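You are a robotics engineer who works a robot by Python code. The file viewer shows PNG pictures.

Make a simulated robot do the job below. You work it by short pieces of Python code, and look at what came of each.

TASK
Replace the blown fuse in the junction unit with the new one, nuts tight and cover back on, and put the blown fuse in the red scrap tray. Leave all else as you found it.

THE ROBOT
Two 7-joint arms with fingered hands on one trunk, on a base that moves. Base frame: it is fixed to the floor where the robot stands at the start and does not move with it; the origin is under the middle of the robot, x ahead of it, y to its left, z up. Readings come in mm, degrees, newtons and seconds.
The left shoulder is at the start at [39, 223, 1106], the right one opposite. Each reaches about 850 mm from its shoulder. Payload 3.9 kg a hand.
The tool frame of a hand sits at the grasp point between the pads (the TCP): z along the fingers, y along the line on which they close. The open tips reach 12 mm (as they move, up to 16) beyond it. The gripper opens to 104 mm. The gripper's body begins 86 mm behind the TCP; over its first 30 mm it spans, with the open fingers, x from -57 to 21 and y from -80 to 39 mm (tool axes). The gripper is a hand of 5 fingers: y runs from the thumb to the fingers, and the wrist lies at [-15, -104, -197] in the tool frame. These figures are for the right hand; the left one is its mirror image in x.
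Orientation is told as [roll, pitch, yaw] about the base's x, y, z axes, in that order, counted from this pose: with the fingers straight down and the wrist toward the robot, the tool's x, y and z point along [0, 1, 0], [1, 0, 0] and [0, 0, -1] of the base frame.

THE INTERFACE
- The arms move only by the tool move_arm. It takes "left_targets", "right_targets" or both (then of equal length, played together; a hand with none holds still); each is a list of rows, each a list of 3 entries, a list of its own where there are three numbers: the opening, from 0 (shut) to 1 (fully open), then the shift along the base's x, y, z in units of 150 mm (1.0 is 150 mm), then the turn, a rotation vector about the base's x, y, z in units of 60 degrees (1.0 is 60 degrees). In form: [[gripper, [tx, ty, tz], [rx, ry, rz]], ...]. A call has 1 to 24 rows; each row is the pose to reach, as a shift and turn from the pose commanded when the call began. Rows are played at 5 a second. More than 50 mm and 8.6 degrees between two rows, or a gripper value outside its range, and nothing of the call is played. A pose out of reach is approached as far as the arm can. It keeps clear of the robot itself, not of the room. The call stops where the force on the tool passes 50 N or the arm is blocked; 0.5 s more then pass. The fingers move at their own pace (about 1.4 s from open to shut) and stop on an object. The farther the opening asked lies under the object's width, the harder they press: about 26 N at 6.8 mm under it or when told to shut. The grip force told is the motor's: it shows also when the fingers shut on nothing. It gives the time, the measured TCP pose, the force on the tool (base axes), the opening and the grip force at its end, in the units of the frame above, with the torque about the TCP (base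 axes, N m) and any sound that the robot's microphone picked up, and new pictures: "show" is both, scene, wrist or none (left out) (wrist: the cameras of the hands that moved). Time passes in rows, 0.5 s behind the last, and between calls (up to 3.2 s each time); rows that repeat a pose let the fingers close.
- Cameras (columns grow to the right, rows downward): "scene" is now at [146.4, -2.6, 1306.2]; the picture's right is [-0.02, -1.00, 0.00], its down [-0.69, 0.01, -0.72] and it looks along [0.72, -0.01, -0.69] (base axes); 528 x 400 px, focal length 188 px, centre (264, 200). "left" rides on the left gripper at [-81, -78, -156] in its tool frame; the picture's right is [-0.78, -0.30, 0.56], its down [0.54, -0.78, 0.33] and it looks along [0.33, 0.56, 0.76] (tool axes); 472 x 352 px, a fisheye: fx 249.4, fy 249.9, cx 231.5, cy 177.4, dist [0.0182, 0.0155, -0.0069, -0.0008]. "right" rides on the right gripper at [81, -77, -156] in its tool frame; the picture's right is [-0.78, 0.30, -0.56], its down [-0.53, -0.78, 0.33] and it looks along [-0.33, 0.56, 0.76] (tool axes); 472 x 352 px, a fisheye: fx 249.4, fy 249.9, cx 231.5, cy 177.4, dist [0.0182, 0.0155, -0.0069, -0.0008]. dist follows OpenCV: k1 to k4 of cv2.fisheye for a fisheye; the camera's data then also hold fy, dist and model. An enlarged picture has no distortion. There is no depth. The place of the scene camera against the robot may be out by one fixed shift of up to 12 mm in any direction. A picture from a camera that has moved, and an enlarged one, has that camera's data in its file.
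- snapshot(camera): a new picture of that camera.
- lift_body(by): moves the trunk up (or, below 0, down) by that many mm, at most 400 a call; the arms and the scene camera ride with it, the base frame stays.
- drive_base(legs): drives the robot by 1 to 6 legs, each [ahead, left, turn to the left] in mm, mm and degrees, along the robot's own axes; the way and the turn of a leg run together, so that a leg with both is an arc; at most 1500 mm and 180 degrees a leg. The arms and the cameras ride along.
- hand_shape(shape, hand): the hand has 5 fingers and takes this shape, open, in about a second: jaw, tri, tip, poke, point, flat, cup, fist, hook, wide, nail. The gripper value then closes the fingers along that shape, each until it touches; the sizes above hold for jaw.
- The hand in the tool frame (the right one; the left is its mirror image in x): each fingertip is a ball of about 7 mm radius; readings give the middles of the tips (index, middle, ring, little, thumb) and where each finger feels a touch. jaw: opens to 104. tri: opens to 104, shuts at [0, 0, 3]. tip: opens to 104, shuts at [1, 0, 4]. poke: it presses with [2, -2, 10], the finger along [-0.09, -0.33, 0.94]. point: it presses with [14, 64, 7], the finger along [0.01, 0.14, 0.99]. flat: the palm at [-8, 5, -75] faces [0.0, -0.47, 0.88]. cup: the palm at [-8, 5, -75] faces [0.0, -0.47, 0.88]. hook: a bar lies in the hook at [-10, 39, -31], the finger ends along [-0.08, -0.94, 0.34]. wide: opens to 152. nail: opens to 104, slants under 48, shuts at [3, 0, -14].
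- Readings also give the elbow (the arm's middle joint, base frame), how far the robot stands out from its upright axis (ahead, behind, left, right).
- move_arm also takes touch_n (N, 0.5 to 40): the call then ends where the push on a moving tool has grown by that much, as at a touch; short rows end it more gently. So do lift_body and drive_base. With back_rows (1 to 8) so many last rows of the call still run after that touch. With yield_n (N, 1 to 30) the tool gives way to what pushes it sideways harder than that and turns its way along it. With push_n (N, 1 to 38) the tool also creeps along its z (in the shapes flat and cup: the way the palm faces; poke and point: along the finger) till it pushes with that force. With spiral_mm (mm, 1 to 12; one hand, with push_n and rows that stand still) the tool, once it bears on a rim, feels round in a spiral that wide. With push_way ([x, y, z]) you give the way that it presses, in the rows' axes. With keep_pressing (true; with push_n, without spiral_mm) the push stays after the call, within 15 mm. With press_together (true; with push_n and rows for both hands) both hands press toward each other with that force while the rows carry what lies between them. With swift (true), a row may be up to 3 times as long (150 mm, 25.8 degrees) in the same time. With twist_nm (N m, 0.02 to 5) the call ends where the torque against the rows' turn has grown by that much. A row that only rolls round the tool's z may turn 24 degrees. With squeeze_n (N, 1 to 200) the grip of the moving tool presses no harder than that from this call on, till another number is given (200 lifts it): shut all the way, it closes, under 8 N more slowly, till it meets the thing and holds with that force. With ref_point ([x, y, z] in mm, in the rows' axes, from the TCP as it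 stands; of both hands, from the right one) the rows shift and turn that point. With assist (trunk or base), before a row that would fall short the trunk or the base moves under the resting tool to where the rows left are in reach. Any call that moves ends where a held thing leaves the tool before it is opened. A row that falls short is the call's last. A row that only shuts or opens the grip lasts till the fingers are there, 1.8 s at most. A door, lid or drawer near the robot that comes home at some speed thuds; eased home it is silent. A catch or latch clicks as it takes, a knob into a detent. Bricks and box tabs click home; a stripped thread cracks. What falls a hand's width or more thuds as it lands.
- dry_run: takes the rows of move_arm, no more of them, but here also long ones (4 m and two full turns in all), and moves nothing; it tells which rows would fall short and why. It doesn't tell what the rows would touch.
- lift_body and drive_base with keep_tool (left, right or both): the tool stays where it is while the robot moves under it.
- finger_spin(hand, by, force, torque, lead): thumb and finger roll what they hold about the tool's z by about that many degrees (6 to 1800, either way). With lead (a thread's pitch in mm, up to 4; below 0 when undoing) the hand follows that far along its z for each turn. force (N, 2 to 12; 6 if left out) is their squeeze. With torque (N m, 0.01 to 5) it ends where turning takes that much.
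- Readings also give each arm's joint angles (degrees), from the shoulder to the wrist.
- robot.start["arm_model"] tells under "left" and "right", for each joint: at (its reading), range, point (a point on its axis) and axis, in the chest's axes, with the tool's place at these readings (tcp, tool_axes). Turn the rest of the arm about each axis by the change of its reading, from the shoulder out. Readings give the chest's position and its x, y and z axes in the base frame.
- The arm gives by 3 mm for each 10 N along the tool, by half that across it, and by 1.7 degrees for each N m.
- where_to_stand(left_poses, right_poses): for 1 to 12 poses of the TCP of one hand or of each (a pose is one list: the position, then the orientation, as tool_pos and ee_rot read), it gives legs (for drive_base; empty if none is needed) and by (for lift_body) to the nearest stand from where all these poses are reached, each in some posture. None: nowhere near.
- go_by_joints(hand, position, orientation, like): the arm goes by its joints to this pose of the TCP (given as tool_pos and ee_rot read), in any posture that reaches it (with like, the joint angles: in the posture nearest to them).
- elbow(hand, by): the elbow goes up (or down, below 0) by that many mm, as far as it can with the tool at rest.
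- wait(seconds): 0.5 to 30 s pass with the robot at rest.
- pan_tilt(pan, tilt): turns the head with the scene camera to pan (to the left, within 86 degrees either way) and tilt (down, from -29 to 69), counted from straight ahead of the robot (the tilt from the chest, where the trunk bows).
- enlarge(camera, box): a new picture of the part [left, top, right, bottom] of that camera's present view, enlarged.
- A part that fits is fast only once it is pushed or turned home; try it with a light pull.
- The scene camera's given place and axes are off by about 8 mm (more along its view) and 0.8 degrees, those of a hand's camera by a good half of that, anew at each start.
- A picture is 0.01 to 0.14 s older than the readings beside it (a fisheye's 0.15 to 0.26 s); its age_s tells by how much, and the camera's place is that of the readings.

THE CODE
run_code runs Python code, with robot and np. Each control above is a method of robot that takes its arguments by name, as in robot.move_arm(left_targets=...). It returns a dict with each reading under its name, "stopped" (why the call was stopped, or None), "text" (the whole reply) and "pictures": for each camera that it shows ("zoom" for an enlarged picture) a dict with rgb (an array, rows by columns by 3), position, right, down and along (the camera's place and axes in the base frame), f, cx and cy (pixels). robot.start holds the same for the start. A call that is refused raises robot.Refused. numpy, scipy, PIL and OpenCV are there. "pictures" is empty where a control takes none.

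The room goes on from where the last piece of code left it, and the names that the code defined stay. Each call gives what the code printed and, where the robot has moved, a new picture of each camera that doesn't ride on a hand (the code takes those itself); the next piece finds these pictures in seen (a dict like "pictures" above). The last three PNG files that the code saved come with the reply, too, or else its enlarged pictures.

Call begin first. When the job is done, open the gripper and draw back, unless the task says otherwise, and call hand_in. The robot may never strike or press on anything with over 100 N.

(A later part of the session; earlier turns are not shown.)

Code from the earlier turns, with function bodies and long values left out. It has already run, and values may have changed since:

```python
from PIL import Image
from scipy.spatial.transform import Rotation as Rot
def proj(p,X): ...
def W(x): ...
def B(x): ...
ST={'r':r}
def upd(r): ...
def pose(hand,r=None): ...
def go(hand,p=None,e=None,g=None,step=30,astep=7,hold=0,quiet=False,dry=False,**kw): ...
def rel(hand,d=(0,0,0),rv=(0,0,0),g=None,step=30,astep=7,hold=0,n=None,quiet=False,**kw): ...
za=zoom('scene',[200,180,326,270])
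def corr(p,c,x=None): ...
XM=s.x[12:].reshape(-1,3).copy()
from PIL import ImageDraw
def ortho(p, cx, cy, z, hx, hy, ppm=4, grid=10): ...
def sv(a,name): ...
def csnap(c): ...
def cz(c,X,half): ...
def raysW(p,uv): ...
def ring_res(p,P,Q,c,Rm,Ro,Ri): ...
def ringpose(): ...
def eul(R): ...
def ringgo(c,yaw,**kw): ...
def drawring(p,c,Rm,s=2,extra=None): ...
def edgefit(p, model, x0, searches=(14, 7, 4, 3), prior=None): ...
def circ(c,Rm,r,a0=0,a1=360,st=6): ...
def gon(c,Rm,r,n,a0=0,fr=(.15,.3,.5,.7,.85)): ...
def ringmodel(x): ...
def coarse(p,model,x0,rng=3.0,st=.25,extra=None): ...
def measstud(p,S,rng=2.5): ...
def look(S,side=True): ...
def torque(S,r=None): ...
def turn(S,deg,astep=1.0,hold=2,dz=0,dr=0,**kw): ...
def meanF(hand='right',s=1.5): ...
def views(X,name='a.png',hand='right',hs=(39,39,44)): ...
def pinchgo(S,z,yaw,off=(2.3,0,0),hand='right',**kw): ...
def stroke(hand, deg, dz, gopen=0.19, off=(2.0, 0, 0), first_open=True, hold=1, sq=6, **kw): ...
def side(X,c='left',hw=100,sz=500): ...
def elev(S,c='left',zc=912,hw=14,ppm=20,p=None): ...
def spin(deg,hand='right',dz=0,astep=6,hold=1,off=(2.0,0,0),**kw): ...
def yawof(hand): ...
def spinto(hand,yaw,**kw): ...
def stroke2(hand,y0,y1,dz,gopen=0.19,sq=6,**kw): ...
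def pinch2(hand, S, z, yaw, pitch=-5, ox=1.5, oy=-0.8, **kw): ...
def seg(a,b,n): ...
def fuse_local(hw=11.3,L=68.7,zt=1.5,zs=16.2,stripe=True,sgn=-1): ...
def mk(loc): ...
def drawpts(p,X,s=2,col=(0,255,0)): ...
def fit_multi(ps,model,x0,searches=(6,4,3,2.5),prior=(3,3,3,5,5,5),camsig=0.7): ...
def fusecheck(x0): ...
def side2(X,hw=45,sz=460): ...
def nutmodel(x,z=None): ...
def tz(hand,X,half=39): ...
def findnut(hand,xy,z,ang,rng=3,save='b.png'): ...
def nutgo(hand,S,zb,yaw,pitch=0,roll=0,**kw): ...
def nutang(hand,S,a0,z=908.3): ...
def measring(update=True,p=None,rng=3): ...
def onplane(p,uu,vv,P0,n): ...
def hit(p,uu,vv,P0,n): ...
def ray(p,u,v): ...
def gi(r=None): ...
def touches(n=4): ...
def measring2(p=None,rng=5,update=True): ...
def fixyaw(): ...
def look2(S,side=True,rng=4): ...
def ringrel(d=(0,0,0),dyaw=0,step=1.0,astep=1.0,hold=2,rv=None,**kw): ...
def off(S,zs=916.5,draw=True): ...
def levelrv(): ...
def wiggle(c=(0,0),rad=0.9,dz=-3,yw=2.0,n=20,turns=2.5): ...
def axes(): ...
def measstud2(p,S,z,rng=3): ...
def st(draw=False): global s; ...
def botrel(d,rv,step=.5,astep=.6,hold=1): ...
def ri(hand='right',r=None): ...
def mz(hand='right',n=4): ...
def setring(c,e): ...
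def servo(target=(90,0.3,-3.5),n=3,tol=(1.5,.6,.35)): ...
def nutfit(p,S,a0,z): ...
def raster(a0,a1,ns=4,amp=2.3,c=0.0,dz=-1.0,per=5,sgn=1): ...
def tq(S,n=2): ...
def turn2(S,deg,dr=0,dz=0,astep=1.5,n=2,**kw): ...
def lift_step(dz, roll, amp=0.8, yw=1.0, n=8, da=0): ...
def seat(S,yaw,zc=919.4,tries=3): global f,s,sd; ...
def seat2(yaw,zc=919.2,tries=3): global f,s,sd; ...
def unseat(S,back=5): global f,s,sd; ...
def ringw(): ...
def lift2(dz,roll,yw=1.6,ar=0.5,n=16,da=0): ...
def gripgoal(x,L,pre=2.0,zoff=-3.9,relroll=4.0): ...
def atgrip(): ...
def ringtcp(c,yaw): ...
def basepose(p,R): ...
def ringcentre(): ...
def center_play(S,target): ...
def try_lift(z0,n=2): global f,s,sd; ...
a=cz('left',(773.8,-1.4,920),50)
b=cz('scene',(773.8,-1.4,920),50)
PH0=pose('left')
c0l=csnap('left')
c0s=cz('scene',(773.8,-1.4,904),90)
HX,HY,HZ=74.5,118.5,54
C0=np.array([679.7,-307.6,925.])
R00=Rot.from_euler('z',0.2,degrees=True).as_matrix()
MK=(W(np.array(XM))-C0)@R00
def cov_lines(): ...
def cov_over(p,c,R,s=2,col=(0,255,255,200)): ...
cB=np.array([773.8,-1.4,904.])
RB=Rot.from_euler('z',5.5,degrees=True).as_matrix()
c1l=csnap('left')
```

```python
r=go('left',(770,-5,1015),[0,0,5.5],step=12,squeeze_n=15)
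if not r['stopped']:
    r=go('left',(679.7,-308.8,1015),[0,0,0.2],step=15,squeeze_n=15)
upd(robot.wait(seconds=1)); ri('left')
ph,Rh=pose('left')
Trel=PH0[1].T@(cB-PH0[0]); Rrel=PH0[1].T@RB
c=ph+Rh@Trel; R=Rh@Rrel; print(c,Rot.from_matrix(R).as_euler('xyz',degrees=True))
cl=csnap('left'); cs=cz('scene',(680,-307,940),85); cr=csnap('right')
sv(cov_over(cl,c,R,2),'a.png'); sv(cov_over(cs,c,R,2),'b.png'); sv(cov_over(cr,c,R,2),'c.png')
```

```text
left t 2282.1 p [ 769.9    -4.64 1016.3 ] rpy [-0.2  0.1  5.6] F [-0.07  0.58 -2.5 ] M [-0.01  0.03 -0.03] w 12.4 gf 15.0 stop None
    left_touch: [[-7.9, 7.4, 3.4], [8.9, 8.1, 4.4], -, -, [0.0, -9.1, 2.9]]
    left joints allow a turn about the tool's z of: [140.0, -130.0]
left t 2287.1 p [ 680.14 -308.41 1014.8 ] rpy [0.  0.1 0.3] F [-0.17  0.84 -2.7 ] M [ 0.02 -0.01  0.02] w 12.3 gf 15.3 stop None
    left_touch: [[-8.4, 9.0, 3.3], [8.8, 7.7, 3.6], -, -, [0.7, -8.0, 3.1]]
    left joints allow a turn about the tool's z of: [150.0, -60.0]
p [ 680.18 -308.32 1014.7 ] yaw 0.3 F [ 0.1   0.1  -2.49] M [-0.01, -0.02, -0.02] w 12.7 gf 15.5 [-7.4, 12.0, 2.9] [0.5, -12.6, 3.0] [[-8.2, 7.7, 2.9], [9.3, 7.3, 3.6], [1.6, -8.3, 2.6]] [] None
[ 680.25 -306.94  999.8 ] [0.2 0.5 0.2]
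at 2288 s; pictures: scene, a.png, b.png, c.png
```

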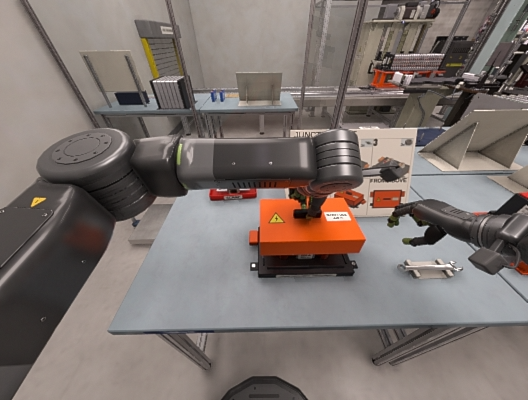

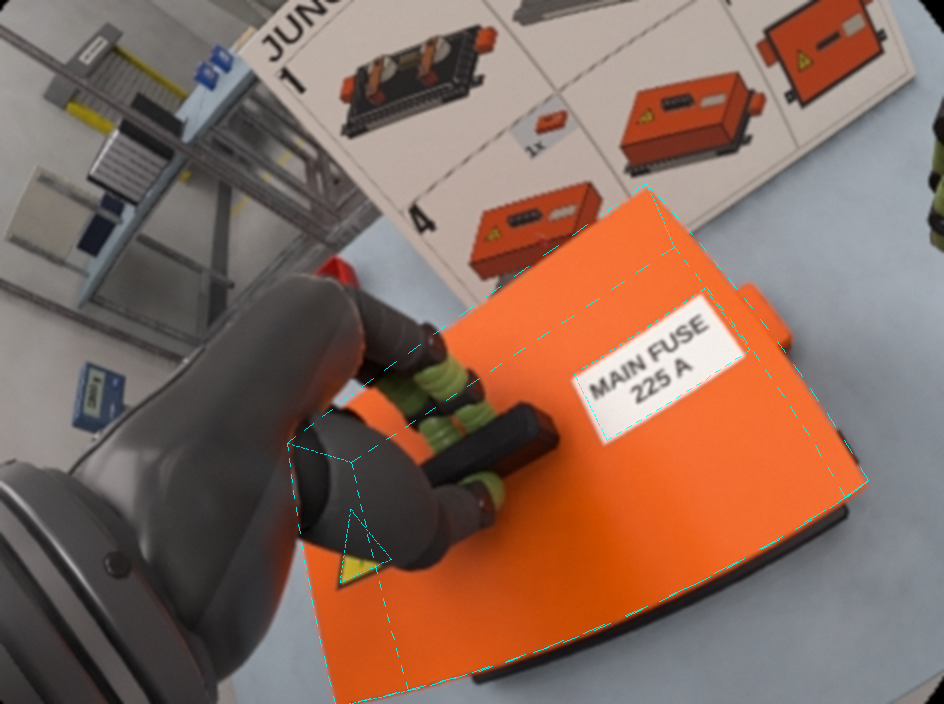

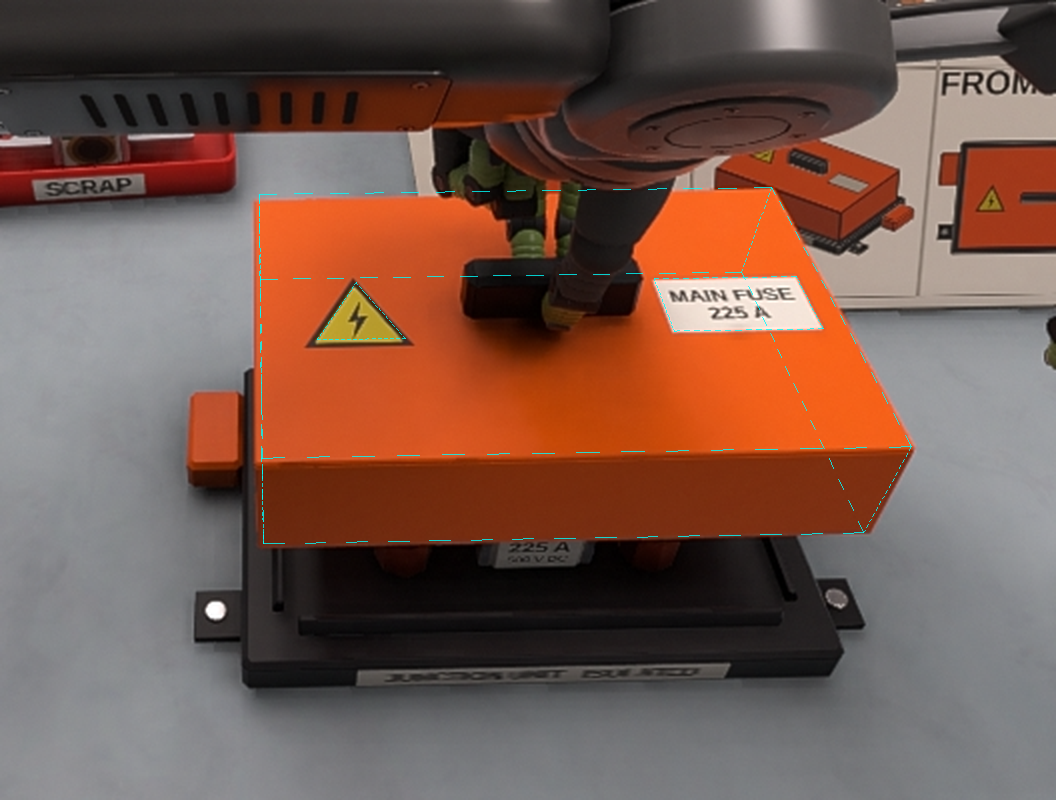

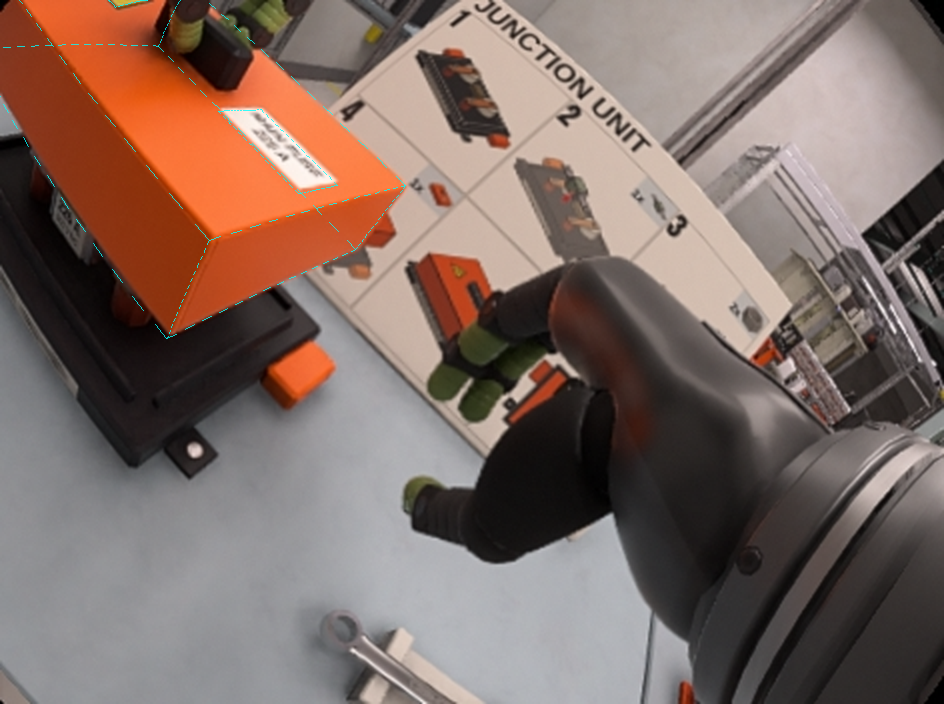

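```python
r=go('left',(679.7,-308.9,953),[0,0,0.2],step=6,squeeze_n=15,touch_n=2.5)
upd(robot.wait(seconds=1)); ri('left')
def covpred():
    ph,Rh=pose('left'); return ph+Rh@Trel, Rh@Rrel
c,R=covpred(); print(c,Rot.from_matrix(R).as_euler('xyz',degrees=True))
cl=csnap('left'); cs=cz('scene',(680,-307,900),70); cr=cz('right',(640,-390,890),100)
sv(cov_over(cl,c,R,2),'a.png'); sv(cov_over(cs,c,R,2),'b.png'); sv(cov_over(cr,c,R,2),'c.png')
```

```text
left t 2290.9 p [ 677.81 -310.65  952.4 ] rpy [0.  0.1 0.3] F [-0.29 -0.64 -2.5 ] M [ 0.01 -0.02  0.  ] w 12.8 gf 15.0 stop None
    left_touch: [[-7.4, 8.7, 2.5], [8.8, 7.6, 3.9], -, -, [0.9, -8.6, 3.1]]
    left joints allow a turn about the tool's z of: [150.0, -60.0]
p [ 677.64 -310.79  952.8 ] yaw 0.3 F [-0.04  0.24 -2.4 ] M [-0.01, -0.05, 0.03] w 12.8 gf 15.0 [-7.1, 11.9, 2.6] [0.5, -12.6, 3.0] [[-7.3, 8.0, 2.6], [9.8, 7.1, 4.6], [1.2, -7.9, 3.7]] [] None
[ 677.71 -309.42  937.9 ] [0.2 0.5 0.2]
at 2292 s; pictures: scene, a.png, b.png, c.png
```

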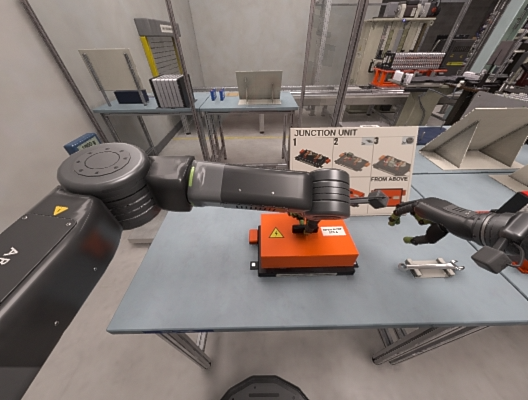

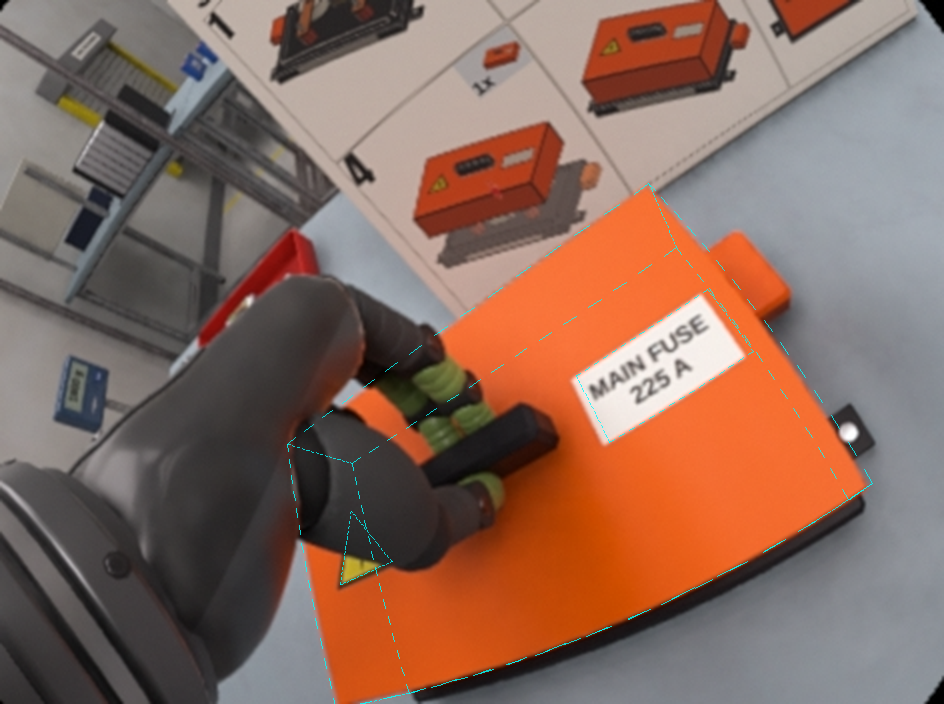

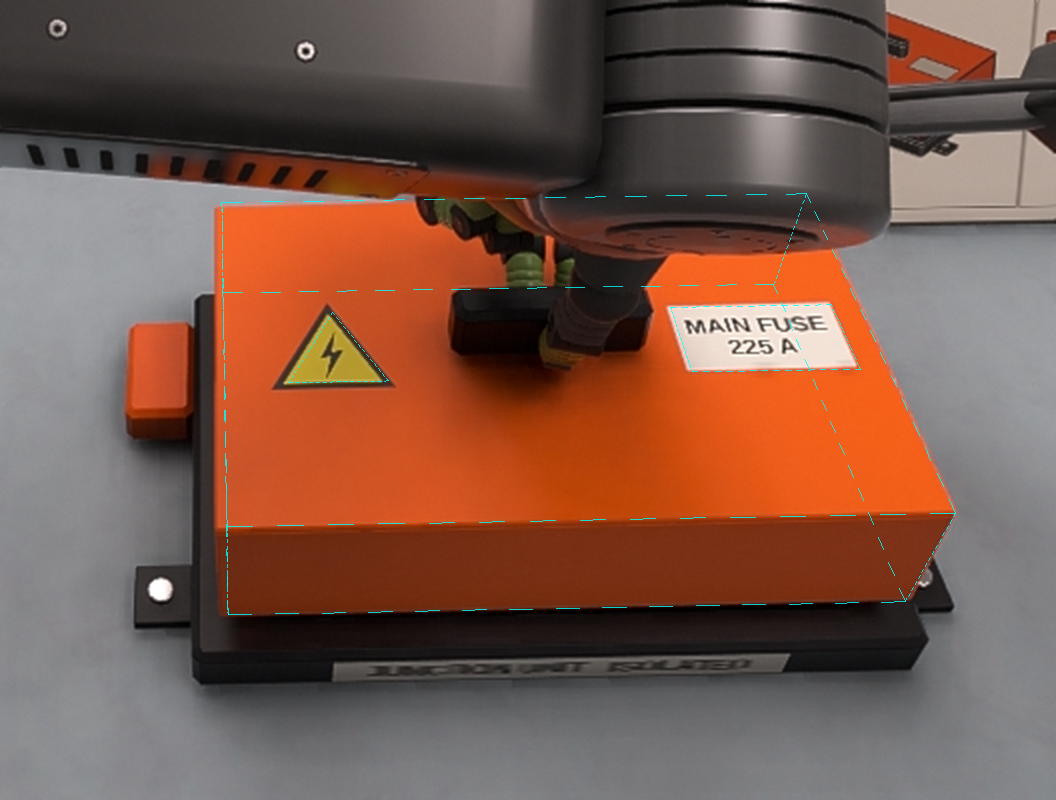

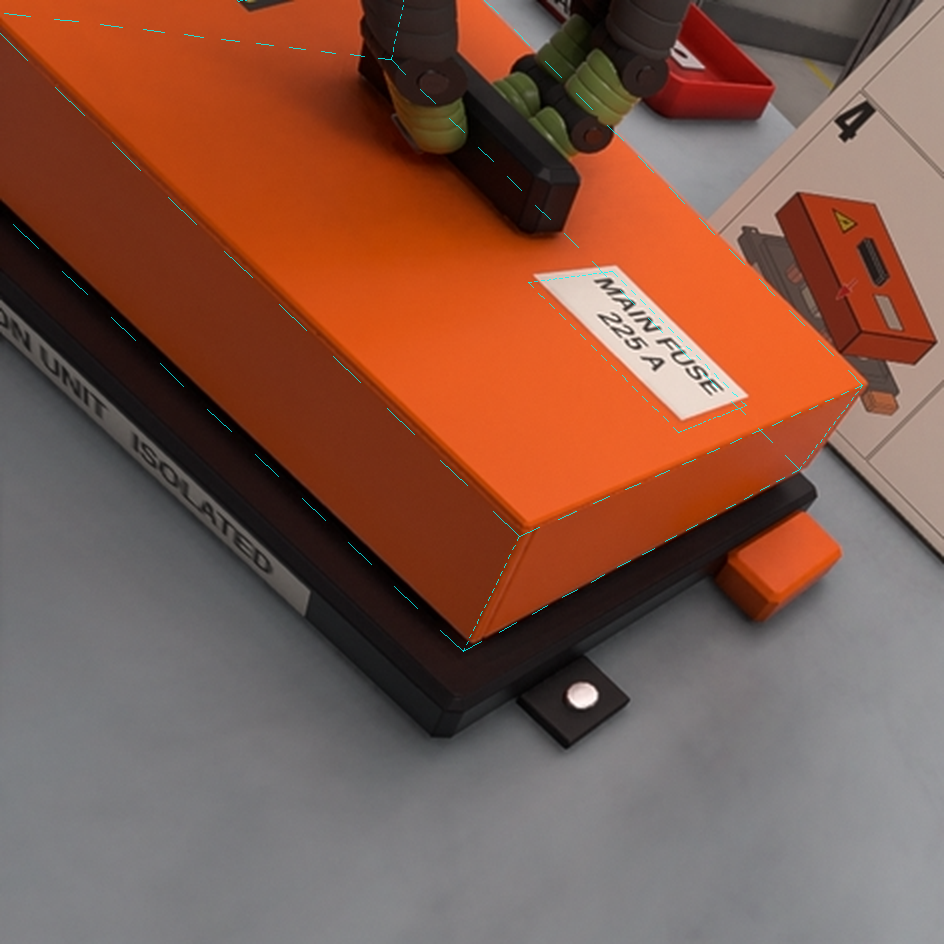

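```python
from scipy.optimize import least_squares
from scipy.ndimage import map_coordinates, gaussian_filter
def segpts(p,a_,b_,c,R,n=24,rng=7,t0=0.08,t1=0.92):
    img=np.stack([gaussian_filter(p['rgb'][...,k].astype(float),0.8) for k in range(3)],-1)
    t=np.linspace(t0,t1,n)[:,None]; X=(a_+(b_-a_)*t); Xw=X@R.T+c
    uv=proj(p,B(Xw)); uv2=proj(p,B((X+(b_-a_)*0.01)@R.T+c)); tg=uv2-uv; tg/=np.linalg.norm(tg,axis=1)[:,None]; nm=np.stack([-tg[:,1],tg[:,0]],1)
    out=[]; s=np.arange(-rng,rng+.01,0.25); Hh,Ww=img.shape[:2]
    for k in range(n):
        q=uv[k]+s[:,None]*nm[k]
        if q.min()<1 or q[:,0].max()>Ww-2 or q[:,1].max()>Hh-2: continue
        v=np.stack([map_coordinates(img[...,ch],[q[:,1],q[:,0]],order=1) for ch in range(3)],1)
        g=np.linalg.norm(v[4:]-v[:-4],axis=1); j=g.argmax()
        if g[j]<5 or j==0 or j==len(g)-1: continue
        out.append((X[k],q[j+2],nm[k],g[j]))
    return out
def covsegs(hx,hy,hz):
    t=np.array([[hx,hy,0],[hx,-hy,0],[-hx,-hy,0],[-hx,hy,0]],float); b=t+[0,0,-hz]
    return dict(tb=(t[0],t[1]),tr=(t[1],t[2]),tf=(t[2],t[3]),tl=(t[3],t[0]),br=(b[1],b[2]),bf=(b[2],b[3]),vbr=(t[1],b[1]),vfr=(t[2],b[2]),vfl=(t[3],b[3]))
def fitcov(views_,c,R,dims=(74.5,118.5,54),free=False,fixlevel=False):
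    c=np.array(c,float); dims=np.array(dims,float)
    for it,rng in enumerate((7,4,3)):
        S=covsegs(*dims); obs=[]
        for p,keys in views_:
            for k in keys:
                kk,t0,t1=(k,0.08,0.92) if isinstance(k,str) else k
                for X,q,nm,g in segpts(p,*S[kk],c,R,rng=rng,t0=t0,t1=t1): obs.append((p,X/dims,q,nm))
        grp={}
        for p,X,q,nm in obs: grp.setdefault(id(p),[p,[],[],[]]); g_=grp[id(p)]; g_[1].append(X); g_[2].append(q); g_[3].append(nm)
        def res(x):
            Rn=Rot.from_rotvec(x[3:6],degrees=True).as_matrix()@R; d=dims+x[6:9]; o=[]
            for p,X,q,nm in grp.values():
                o.append(((proj(p,B((np.array(X)*d)@Rn.T+c+x[:3]))-np.array(q))*np.array(nm)).sum(1))
            return np.concatenate(o+[x[6:9]*(0.01 if free else 1000),x[:6]*0.02])
        s=least_squares(res,np.zeros(9),loss='soft_l1',f_scale=0.5); x=s.x
        c=c+x[:3]; R=Rot.from_rotvec(x[3:6],degrees=True).as_matrix()@R; dims=dims+x[6:9]
    print('c',c,'rpy',Rot.from_matrix(R).as_euler('xyz',degrees=True),'dims',dims,'rms %.2f'%np.sqrt(np.mean(s.fun**2)),len(obs))
    return c,R,dims
KS=[('tb',0.02,0.2),('tr',0.3,0.95),'tf','tl','bf','vfr','vfl']; KR=[('tb',.5,.95),'tr','tf','br','bf','vbr']; KL=[('tb',.5,.95),'tr','tf',('tl',.05,.45)]
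cc,Rc,dm=fitcov([(cs,KS),(cr,KR),(cl,KL)],c,R,free=True)
for v in [(cs,KS),(cr,KR),(cl,KL)]: fitcov([v],cc,Rc,dm)
print('orig'); 
zac=corr(za,'scene') if False else za
fitcov([(za,['tb','tr','tf','tl','bf','vfr','vfl'])],C0,R00,dm)
sv(np.vstack([ortho(cs,600,-307.6,871,25,160,4,10),ortho(za,600,-307.6,871,25,160,4,10),ortho(cr,600,-307.6,871,25,160,4,10)]),'a.png')
```

```text
c [ 679.16 -307.35  936.22] rpy [-1.32  0.86 -0.32] dims [ 75.36 120.16  52.86] rms 0.70 359
c [ 678.97 -307.34  936.46] rpy [-1.13  1.19 -0.31] dims [ 75.36 120.16  52.86] rms 0.36 166
c [ 681.29 -307.25  936.26] rpy [-1.02  0.93 -0.21] dims [ 75.36 120.16  52.86] rms 0.34 128
c [ 679.04 -306.46  934.63] rpy [-0.88  0.48 -0.09] dims [ 75.36 120.16  52.86] rms 0.29 93
orig
c [ 667.49 -307.07  932.19] rpy [-3.89  0.4   0.  ] dims [ 75.36 120.16  52.86] rms 0.51 69
at 2292 s; pictures: a.png
```

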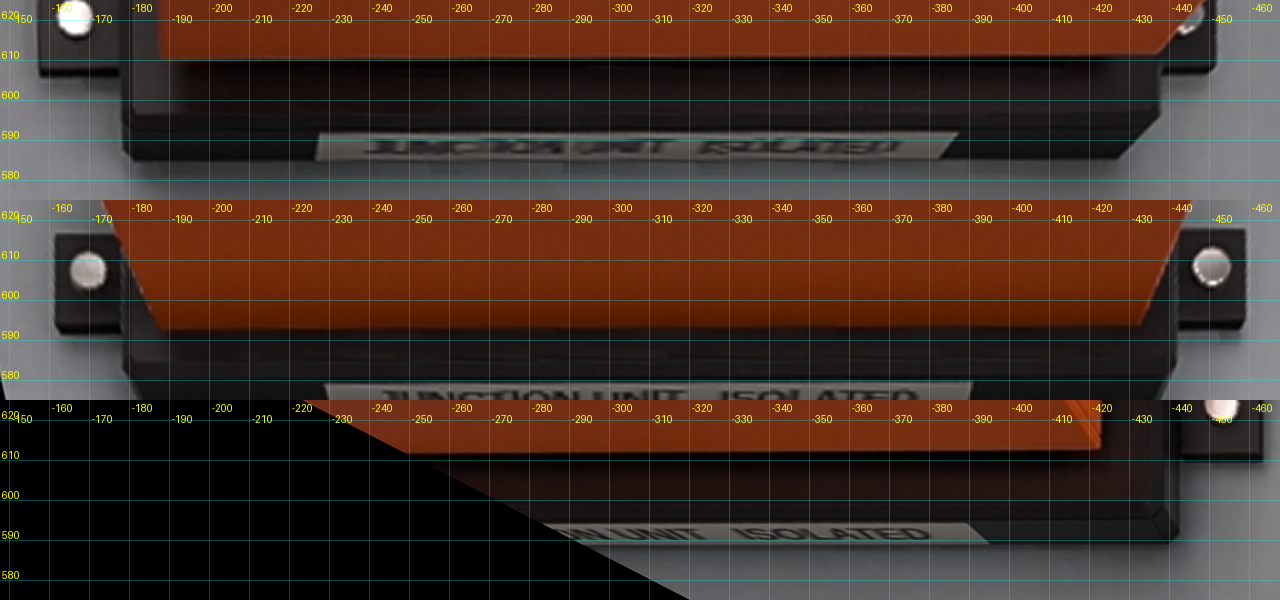

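```python
r=rel('left',(0,-0.6,-3),rv=(1.1,-0.8,0.4),n=3,squeeze_n=15,touch_n=2.5)
upd(robot.wait(seconds=1)); ri('left')
cl=csnap('left'); cs=cz('scene',(680,-307,900),70); cr=cz('right',(640,-390,890),100)
dm=np.array([75.2,120.1,53])
c_=cc+[0,0,-3]; R_=Rot.from_euler('z',0.1,degrees=True).as_matrix()
for v in [(cs,KS),(cr,KR),(cl,KL)]:
    c2,R2,_=fitcov([v],c_,R_,dm); print('   rim',c2+R2@[0,0,-53])
def gam(a): return (255*(a/255.)**0.55).astype(np.uint8)
sv(gam(np.vstack([ortho(cs,605,-307.6,871,25,160,4,10),ortho(cr,605,-307.6,871,25,160,4,10),ortho(cl,605,-307.6,871,25,160,4,10)])),'a.png')
sv(gam(np.hstack([ortho(cs,680,-185,871,100,25,4,10),ortho(cr,680,-430,871,100,25,4,10)])),'b.png')
```

```text
left t 2293.0 p [ 680.04 -309.13  949.4 ] rpy [ 1.1 -0.9  0.3] F [-1.05 -0.62 -2.2 ] M [-0.03 -0.02  0.02] w 12.0 gf 15.0 stop None
    left_touch: [[-8.0, 7.4, 2.8], [8.7, 8.1, 3.7], -, -, [1.2, -7.9, 2.9]]
    left joints allow a turn about the tool's z of: [150.0, -60.0]
p [ 680.08 -309.04  949.5 ] yaw 0.3 F [-0.23  0.04 -2.5 ] M [0.01, 0.02, -0.01] w 12.0 gf 15.1 [-7.7, 11.9, 2.7] [1.0, -14.4, 2.7] [[-7.6, 6.3, 3.1], [8.9, 7.4, 4.2], [1.0, -9.0, 2.9]] [] None
c [ 679.1  -306.83  933.54] rpy [-0.52 -0.21  0.92] dims [ 75.2 120.1  53. ] rms 0.72 164
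   rim [ 679.3  -307.3   880.54]
c [ 681.51 -306.85  933.19] rpy [ 0.07 -0.35  1.18] dims [ 75.2 120.1  53. ] rms 0.43 128
   rim [ 681.83 -306.78  880.19]
c [ 679.38 -306.43  932.26] rpy [ 0.34 -0.86  1.3 ] dims [ 75.2 120.1  53. ] rms 0.25 89
   rim [ 680.17 -306.09  879.26]
at 2294 s; pictures: scene, a.png, b.png
```

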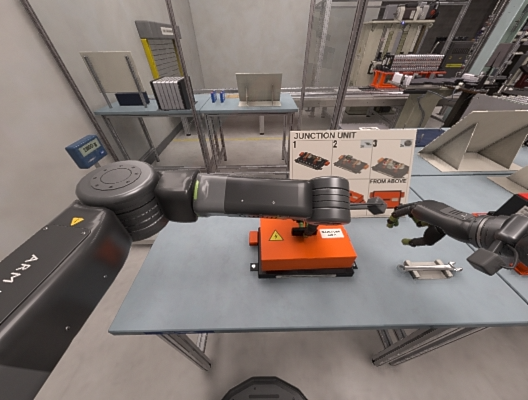

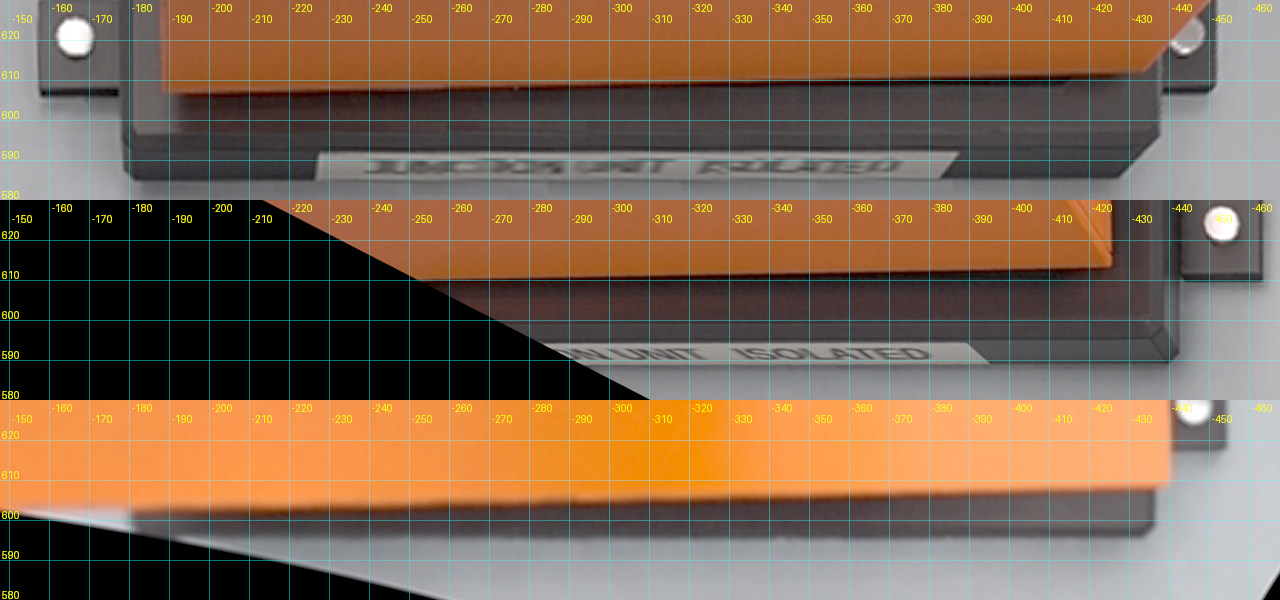

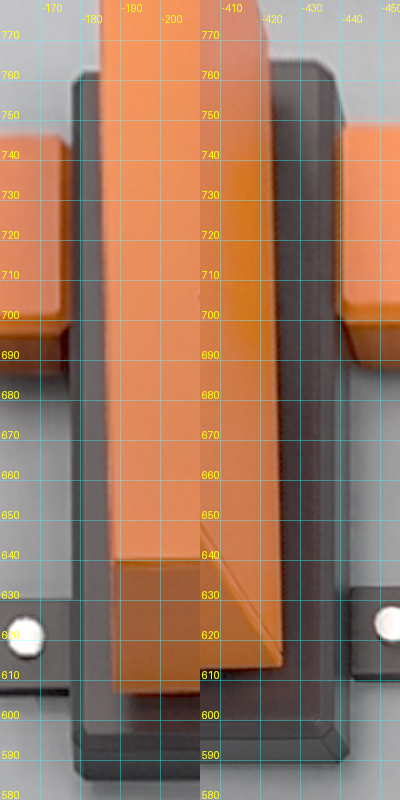

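```python
def chk(c_,R_=None,show=True):
    global cl,cs,cr
    upd(robot.wait(seconds=1)); ri('left')
    cl=csnap('left'); cs=cz('scene',(680,-307,900),70); cr=cz('right',(640,-390,890),100)
    R_=Rot.from_euler('z',0.2,degrees=True).as_matrix() if R_ is None else R_
    for v in [(cs,KS),(cr,KR),(cl,KL)]:
        c2,R2,_=fitcov([v],c_,R_,dm); print('   rim',c2+R2@[0,0,-53])
    if show: sv(gam(np.vstack([ortho(cs,605,-307.6,871,25,160,4,10),ortho(cr,605,-307.6,871,25,160,4,10),ortho(cl,605,-307.6,871,25,160,4,10)])),'a.png')
r=rel('left',(-0.2,-0.8,-1),rv=(0,0.2,-0.95),n=3,squeeze_n=15,touch_n=2.5)
chk([680,-307.5,932.3])
```

```text
left t 2294.8 p [ 677.86 -310.79  948.5 ] rpy [ 1.1 -0.7 -0.3] F [ 0.28 -0.35 -2.1 ] M [-0.01  0.    0.  ] w 12.0 gf 14.8 stop None
    left_touch: [[-8.3, 7.3, 3.1], [9.8, 7.4, 4.1], -, -, [0.6, -9.1, 2.8]]
    left joints allow a turn about the tool's z of: [150.0, -60.0]
p [ 677.81 -310.65  948.5 ] yaw -0.4 F [-0.08  0.1  -2.7 ] M [-0.02, -0.02, -0.02] w 12.1 gf 15.2 [-7.7, 11.9, 2.7] [1.0, -14.4, 2.7] [[-8.0, 7.2, 3.4], [8.7, 6.4, 3.7], [1.2, -9.6, 2.2]] [] None
c [ 679.19 -307.98  931.6 ] rpy [-0.72 -0.01  0.05] dims [ 75.2 120.1  53. ] rms 0.74 164
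   rim [ 679.2  -308.65  878.6 ]
c [ 681.11 -307.95  932.02] rpy [-0.13 -0.13  0.5 ] dims [ 75.2 120.1  53. ] rms 0.39 129
   rim [ 681.24 -308.06  879.02]
c [ 679.35 -307.14  930.98] rpy [-0.   -0.83  0.64] dims [ 75.2 120.1  53. ] rms 0.33 91
   rim [ 680.11 -307.14  877.98]
at 2296 s; pictures: scene, a.png
```

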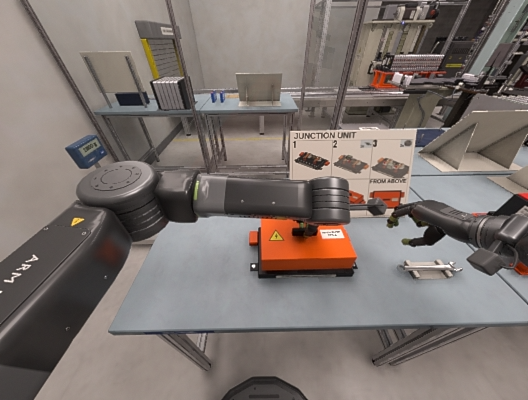

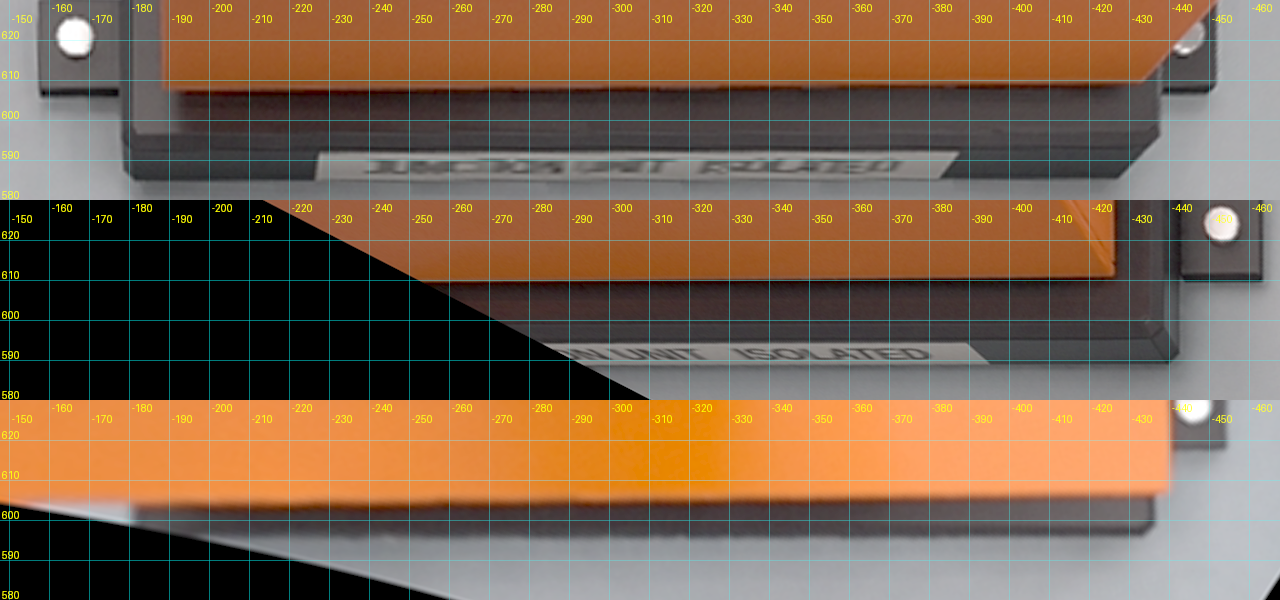

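```python
r=rel('left',(0,0,-11),rv=(0,0,-0.15),n=14,squeeze_n=15,touch_n=5)
print([l for l in r['text'].split('\n') if 'heard' in l or 'sound' in l])
chk([680,-307.8,925.5])
```

```text
left t 2299.3 p [ 678.75 -309.54  940.1 ] rpy [ 1.  -0.6 -0.4] F [ 1.18 -0.53 -0.8 ] M [ 0.   -0.02 -0.02] w 12.3 gf 15.3 stop stopped in row 14 (left hand): the force on the tool changed by as much as was asked; the commanded pose now lies on the row's line, as far along as the tool got
    left_touch: [[-7.5, 7.9, 3.6], [9.9, 6.8, 3.7], -, -, [0.9, -8.7, 3.4]]
    left joints allow a turn about the tool's z of: [150.0, -60.0]
    stopped in row 14 (left hand): the force on the tool changed by as much as was asked; the commanded pose now lies on the row's line, as far along as the tool got
[]
p [ 678.75 -309.54  940.1 ] yaw -0.4 F [ 0.82 -0.2  -1.3 ] M [-0.03, 0.0, -0.01] w 12.3 gf 14.5 [-7.7, 11.9, 2.7] [1.0, -14.4, 2.7] [[-8.2, 6.9, 2.9], [8.9, 7.4, 3.3], [1.0, -8.8, 2.8]] [] None
c [ 679.05 -308.12  924.1 ] rpy [-0.98  0.31 -0.35] dims [ 75.2 120.1  53. ] rms 0.58 146
   rim [ 678.76 -309.02  871.11]
c [ 681.18 -307.86  924.06] rpy [-0.53  0.16 -0.01] dims [ 75.2 120.1  53. ] rms 0.39 130
   rim [ 681.02 -308.35  871.06]
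c [ 677.71 -307.17  922.9 ] rpy [-0.18 -0.41  0.1 ] dims [ 75.2 120.1  53. ] rms 0.20 92
   rim [ 678.09 -307.33  869.9 ]
at 2300 s; pictures: scene, a.png
```

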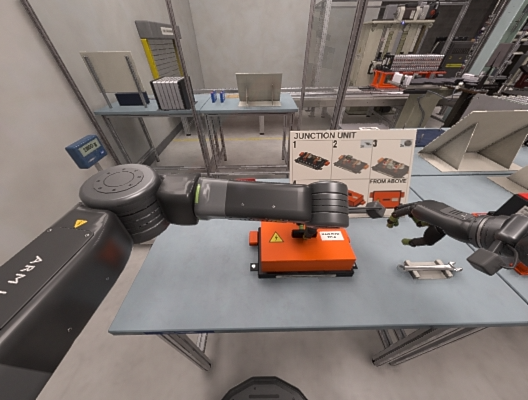

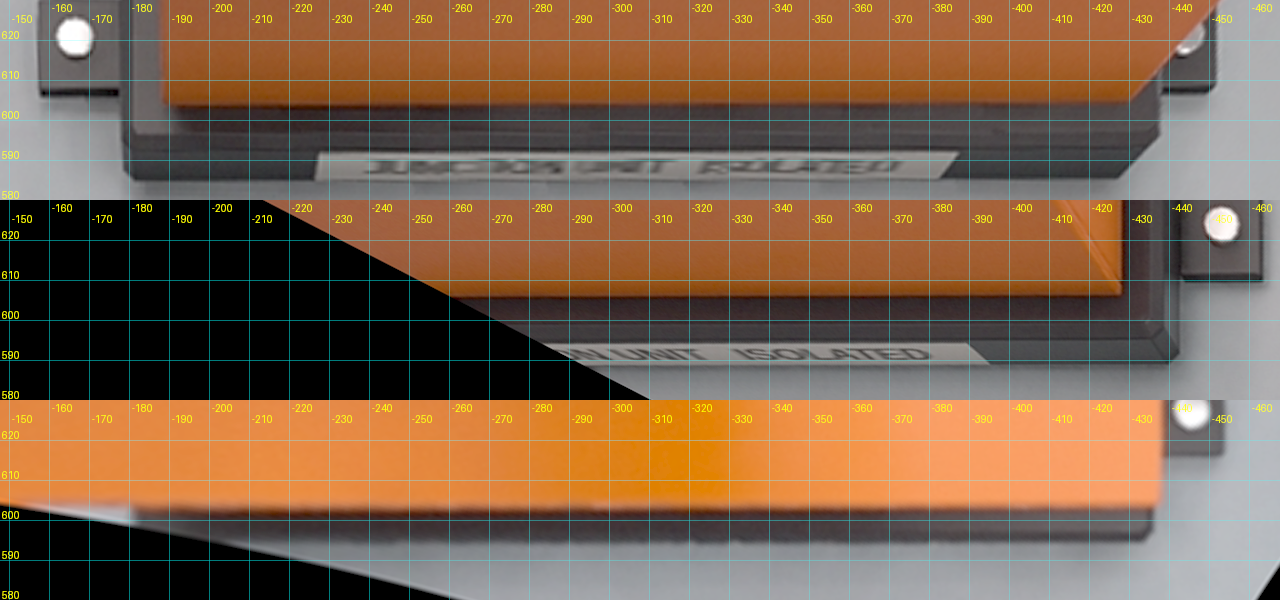

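```python
r=rel('left',(0,0,0),n=12,squeeze_n=22,push_n=15)
print(r['text'])
chk([680,-307.8,924])
```

```text
left t 2302.8 p [ 678.74 -311.51  939.3 ] rpy [ 0.9 -1.1 -0.2] F [-0.09  1.03 12.4 ] M [-0.01  0.04  0.06] w 12.4 gf 21.8 stop None
    left_touch: [[-8.1, 6.6, 2.3], [9.2, 7.7, 3.0], -, -, [1.2, -8.5, 3.3]]
    left joints allow a turn about the tool's z of: [150.0, -60.0]
t: 2302.8
left_tool_pos: [746.8, -4.6, 939.3]
left_ee_rot: [0.9, -1.1, 24.1]
left_wrist_force: [-0.5, 0.9, 12.4]
left_mean force: [-0.81, 1.18, 10.54]
left_moment: [-0.02, 0.03, 0.06]
left_grip_width: 12.4
left_grasp_force: 21.8
left_shape: tri
left_fingertips: [[-7.7, 11.9, 2.7], [8.4, 10.4, 2.7], [24.6, -3.1, -64.3], [37.3, -5.0, -71.0], [0.9, -12.2, 1.8]]
left_touch: [[-8.1, 6.6, 2.3], [9.2, 7.7, 3.0], -, -, [1.2, -8.5, 3.3]]
left_joint angles: [94.1, -1.7, -93.8, 90.1, 52.8, -88.5, 93.0]
left_elbow: [506.4, 237.6, 1155.0]
right_tool_pos: [803.2, -220.8, 981.8]
right_ee_rot: [0.0, -20.1, 44.3]
right_wrist_force: [-0.2, -0.7, -0.1]
right_mean force: [-0.03, -0.09, -0.06]
right_moment: [0.04, -0.02, 0.03]
right_grip_width: 32.4
right_grasp_force: 0.1
right_shape: tri
right_fingertips: [[8.7, 23.2, 4.2], [-9.0, 22.0, 4.1], [-24.8, -6.9, -56.3], [-36.5, -8.0, -62.5], [0.1, -24.6, 3.6]]
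right_joint angles: [101.4, 95.6, -101.8, 126.4, -110.3, 32.2, -159.1]
right_elbow: [505.6, -584.4, 1146.6]
left joints allow a turn about the tool's z of: [150.0, -60.0]
trunk travel left (down, up): [-268.0, 123.0]
robot x, y, heading: [268.4, -89.5, 24.4]
stands out: [523.0, 385.0, 277.0, 620.0]
chest position: [253.4, -94.2, 1154.1]
chest axes: [[0.9099, 0.4112, -0.0554], [-0.4117, 0.9113, 0.0019], [0.0512, 0.0211, 0.9985]]
head pan, tilt: [-1.1, 37.8]
p [ 678.74 -311.51  939.3 ] yaw -0.2 F [-0.41  1.84 12.08] M [0.01, 0.04, 0.06] w 12.4 gf 22.4 [-7.7, 11.9, 2.7] [0.9, -12.2, 1.8] [[-8.3, 7.5, 2.9], [9.1, 7.0, 3.3], [0.8, -8.6, 3.1]] [] None
c [ 677.83 -308.21  926.64] rpy [ 0.19 -0.14  0.15] dims [ 75.2 120.1  53. ] rms 0.59 142
   rim [ 677.97 -308.04  873.64]
c [ 681.23 -307.6   922.91] rpy [-0.47  0.1  -0.09] dims [ 75.2 120.1  53. ] rms 0.42 130
   rim [ 681.14 -308.03  869.92]
c [ 679.21 -306.66  923.39] rpy [ 0.02 -0.54  0.13] dims [ 75.2 120.1  53. ] rms 0.21 92
   rim [ 679.71 -306.64  870.4 ]
at 2304 s; pictures: scene, a.png
```

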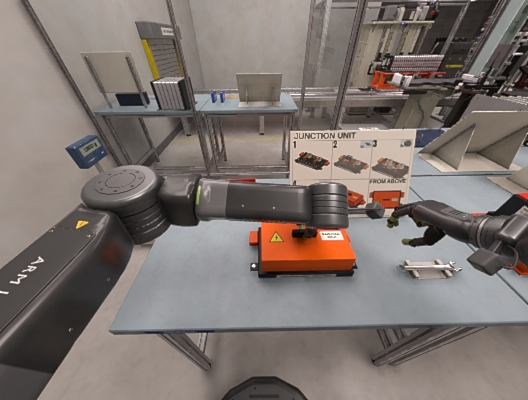

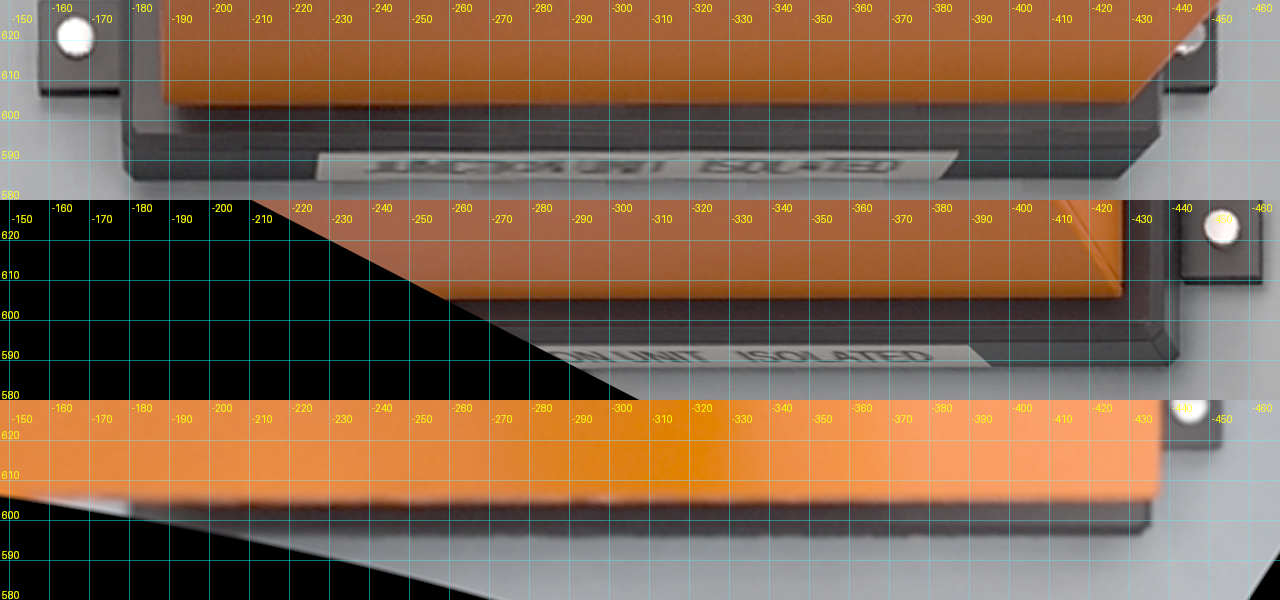

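```python
def heard(r): return [l for l in r['text'].split('\n') if 'heard' in l or 'sound' in l or 'click' in l]
r=rel('left',(0,0,0),n=12,squeeze_n=200,push_n=25); print(heard(r))
upd(robot.wait(seconds=.6)); ri('left')
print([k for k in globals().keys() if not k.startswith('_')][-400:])
```

```text
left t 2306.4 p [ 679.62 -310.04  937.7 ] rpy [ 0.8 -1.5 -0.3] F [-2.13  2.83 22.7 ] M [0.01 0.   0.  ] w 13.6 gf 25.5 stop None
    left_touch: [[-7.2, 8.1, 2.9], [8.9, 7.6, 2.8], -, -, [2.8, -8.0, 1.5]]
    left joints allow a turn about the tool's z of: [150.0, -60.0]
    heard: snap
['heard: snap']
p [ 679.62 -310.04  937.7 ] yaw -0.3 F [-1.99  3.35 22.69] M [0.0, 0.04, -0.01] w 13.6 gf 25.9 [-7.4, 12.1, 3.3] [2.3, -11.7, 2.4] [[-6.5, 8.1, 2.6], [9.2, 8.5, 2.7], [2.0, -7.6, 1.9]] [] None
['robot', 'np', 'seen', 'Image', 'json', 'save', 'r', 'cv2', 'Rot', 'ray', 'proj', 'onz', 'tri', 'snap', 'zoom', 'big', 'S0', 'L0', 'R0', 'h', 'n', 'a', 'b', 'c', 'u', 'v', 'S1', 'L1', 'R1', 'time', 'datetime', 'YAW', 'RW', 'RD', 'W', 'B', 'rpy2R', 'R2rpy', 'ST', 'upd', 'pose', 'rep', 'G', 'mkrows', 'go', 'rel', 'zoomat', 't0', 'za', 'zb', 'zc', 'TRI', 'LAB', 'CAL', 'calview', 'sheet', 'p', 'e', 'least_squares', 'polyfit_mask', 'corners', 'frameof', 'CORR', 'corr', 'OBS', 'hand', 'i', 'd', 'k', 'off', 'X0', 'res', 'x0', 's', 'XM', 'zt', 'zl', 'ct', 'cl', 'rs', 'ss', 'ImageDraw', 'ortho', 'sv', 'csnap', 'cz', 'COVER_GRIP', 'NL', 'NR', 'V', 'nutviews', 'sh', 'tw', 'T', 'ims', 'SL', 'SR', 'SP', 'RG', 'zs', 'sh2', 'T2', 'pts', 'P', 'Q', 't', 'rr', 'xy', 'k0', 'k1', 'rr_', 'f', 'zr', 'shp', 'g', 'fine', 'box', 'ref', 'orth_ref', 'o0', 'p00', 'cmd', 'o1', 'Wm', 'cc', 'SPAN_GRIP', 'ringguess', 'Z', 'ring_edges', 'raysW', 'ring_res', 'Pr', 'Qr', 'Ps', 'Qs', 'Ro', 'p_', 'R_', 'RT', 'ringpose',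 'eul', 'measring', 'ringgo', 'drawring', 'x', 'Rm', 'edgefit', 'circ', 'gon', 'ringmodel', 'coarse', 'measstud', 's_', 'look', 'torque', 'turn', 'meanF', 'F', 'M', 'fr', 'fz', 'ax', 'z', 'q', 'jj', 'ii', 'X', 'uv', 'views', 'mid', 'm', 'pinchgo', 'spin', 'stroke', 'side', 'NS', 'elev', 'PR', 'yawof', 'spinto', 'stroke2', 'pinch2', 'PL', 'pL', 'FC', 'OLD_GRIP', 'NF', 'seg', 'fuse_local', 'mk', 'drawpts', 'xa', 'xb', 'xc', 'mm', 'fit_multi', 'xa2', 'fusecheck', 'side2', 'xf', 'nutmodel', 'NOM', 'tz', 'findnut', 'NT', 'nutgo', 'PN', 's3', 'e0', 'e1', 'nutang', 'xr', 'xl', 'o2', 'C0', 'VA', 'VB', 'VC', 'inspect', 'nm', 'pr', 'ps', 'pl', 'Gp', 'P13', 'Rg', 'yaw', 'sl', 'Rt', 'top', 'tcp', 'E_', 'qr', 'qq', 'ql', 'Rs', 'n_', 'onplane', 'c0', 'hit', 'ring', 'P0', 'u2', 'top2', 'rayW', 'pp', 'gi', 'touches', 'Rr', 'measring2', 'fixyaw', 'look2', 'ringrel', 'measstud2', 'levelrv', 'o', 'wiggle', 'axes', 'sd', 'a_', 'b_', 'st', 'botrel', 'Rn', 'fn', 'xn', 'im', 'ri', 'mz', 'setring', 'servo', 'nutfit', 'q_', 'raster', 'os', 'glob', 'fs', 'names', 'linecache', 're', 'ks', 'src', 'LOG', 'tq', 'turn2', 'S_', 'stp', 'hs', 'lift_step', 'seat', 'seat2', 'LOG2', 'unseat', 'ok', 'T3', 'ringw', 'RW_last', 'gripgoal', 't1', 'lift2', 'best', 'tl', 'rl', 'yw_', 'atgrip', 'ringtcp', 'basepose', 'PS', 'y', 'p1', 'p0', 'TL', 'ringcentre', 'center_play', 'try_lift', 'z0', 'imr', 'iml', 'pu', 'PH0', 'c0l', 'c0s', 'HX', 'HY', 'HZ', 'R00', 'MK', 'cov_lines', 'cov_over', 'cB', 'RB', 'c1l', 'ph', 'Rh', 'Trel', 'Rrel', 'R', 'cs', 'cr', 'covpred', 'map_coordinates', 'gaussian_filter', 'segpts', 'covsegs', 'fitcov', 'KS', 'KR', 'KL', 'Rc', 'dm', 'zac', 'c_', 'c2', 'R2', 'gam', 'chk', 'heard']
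at 2307 s; pictures: scene
```

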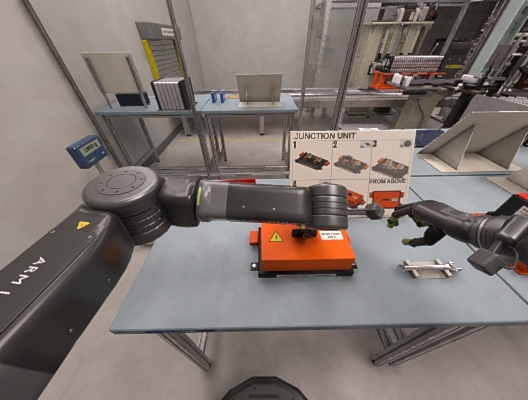

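```python
for k in range(12):
    F=W(ST['r'].get('left_mean force') or ST['r']['left_wrist_force'])
    if F[2]<-4.2: break
    dz=min(3.0,max(0.6,(F[2]+5)*0.2))
    r=rel('left',(0,0,dz),n=2,quiet=True); hh=heard(r)
    r=upd(robot.wait(seconds=.5)); print('dz %.1f'%dz,pose('left')[0],W(r['left_mean force']),hh,heard(r))
    if hh: break
```

```text
dz 3.0 [ 679.62 -310.04  937.8 ] [-1.98  2.84 19.3 ] [] []
dz 3.0 [ 679.67 -309.95  938.1 ] [-1.8   1.5  13.97] [] []
dz 3.0 [ 678.46 -311.16  939.8 ] [0.15 0.45 8.7 ] [] []
dz 2.7 [ 678.42 -311.26  940.  ] [0.39 0.68 5.54] [] []
dz 2.1 [ 678.55 -311.21  940.2 ] [-1.24  0.88  2.1 ] [] []
dz 1.4 [ 678.12 -311.67  939.1 ] [ 0.6  -0.04 -2.11] [] []
dz 0.6 [ 678.83 -311.33  940.1 ] [ 0.9  -1.03 -1.82] [] []
dz 0.6 [ 678.51 -310.09  940.3 ] [ 0.35 -1.53 -4.11] [] []
dz 0.6 [ 678.87 -310.25  940.4 ] [-2.25 -0.16 -5.12] [] []
at 2317 s; pictures: scene
```

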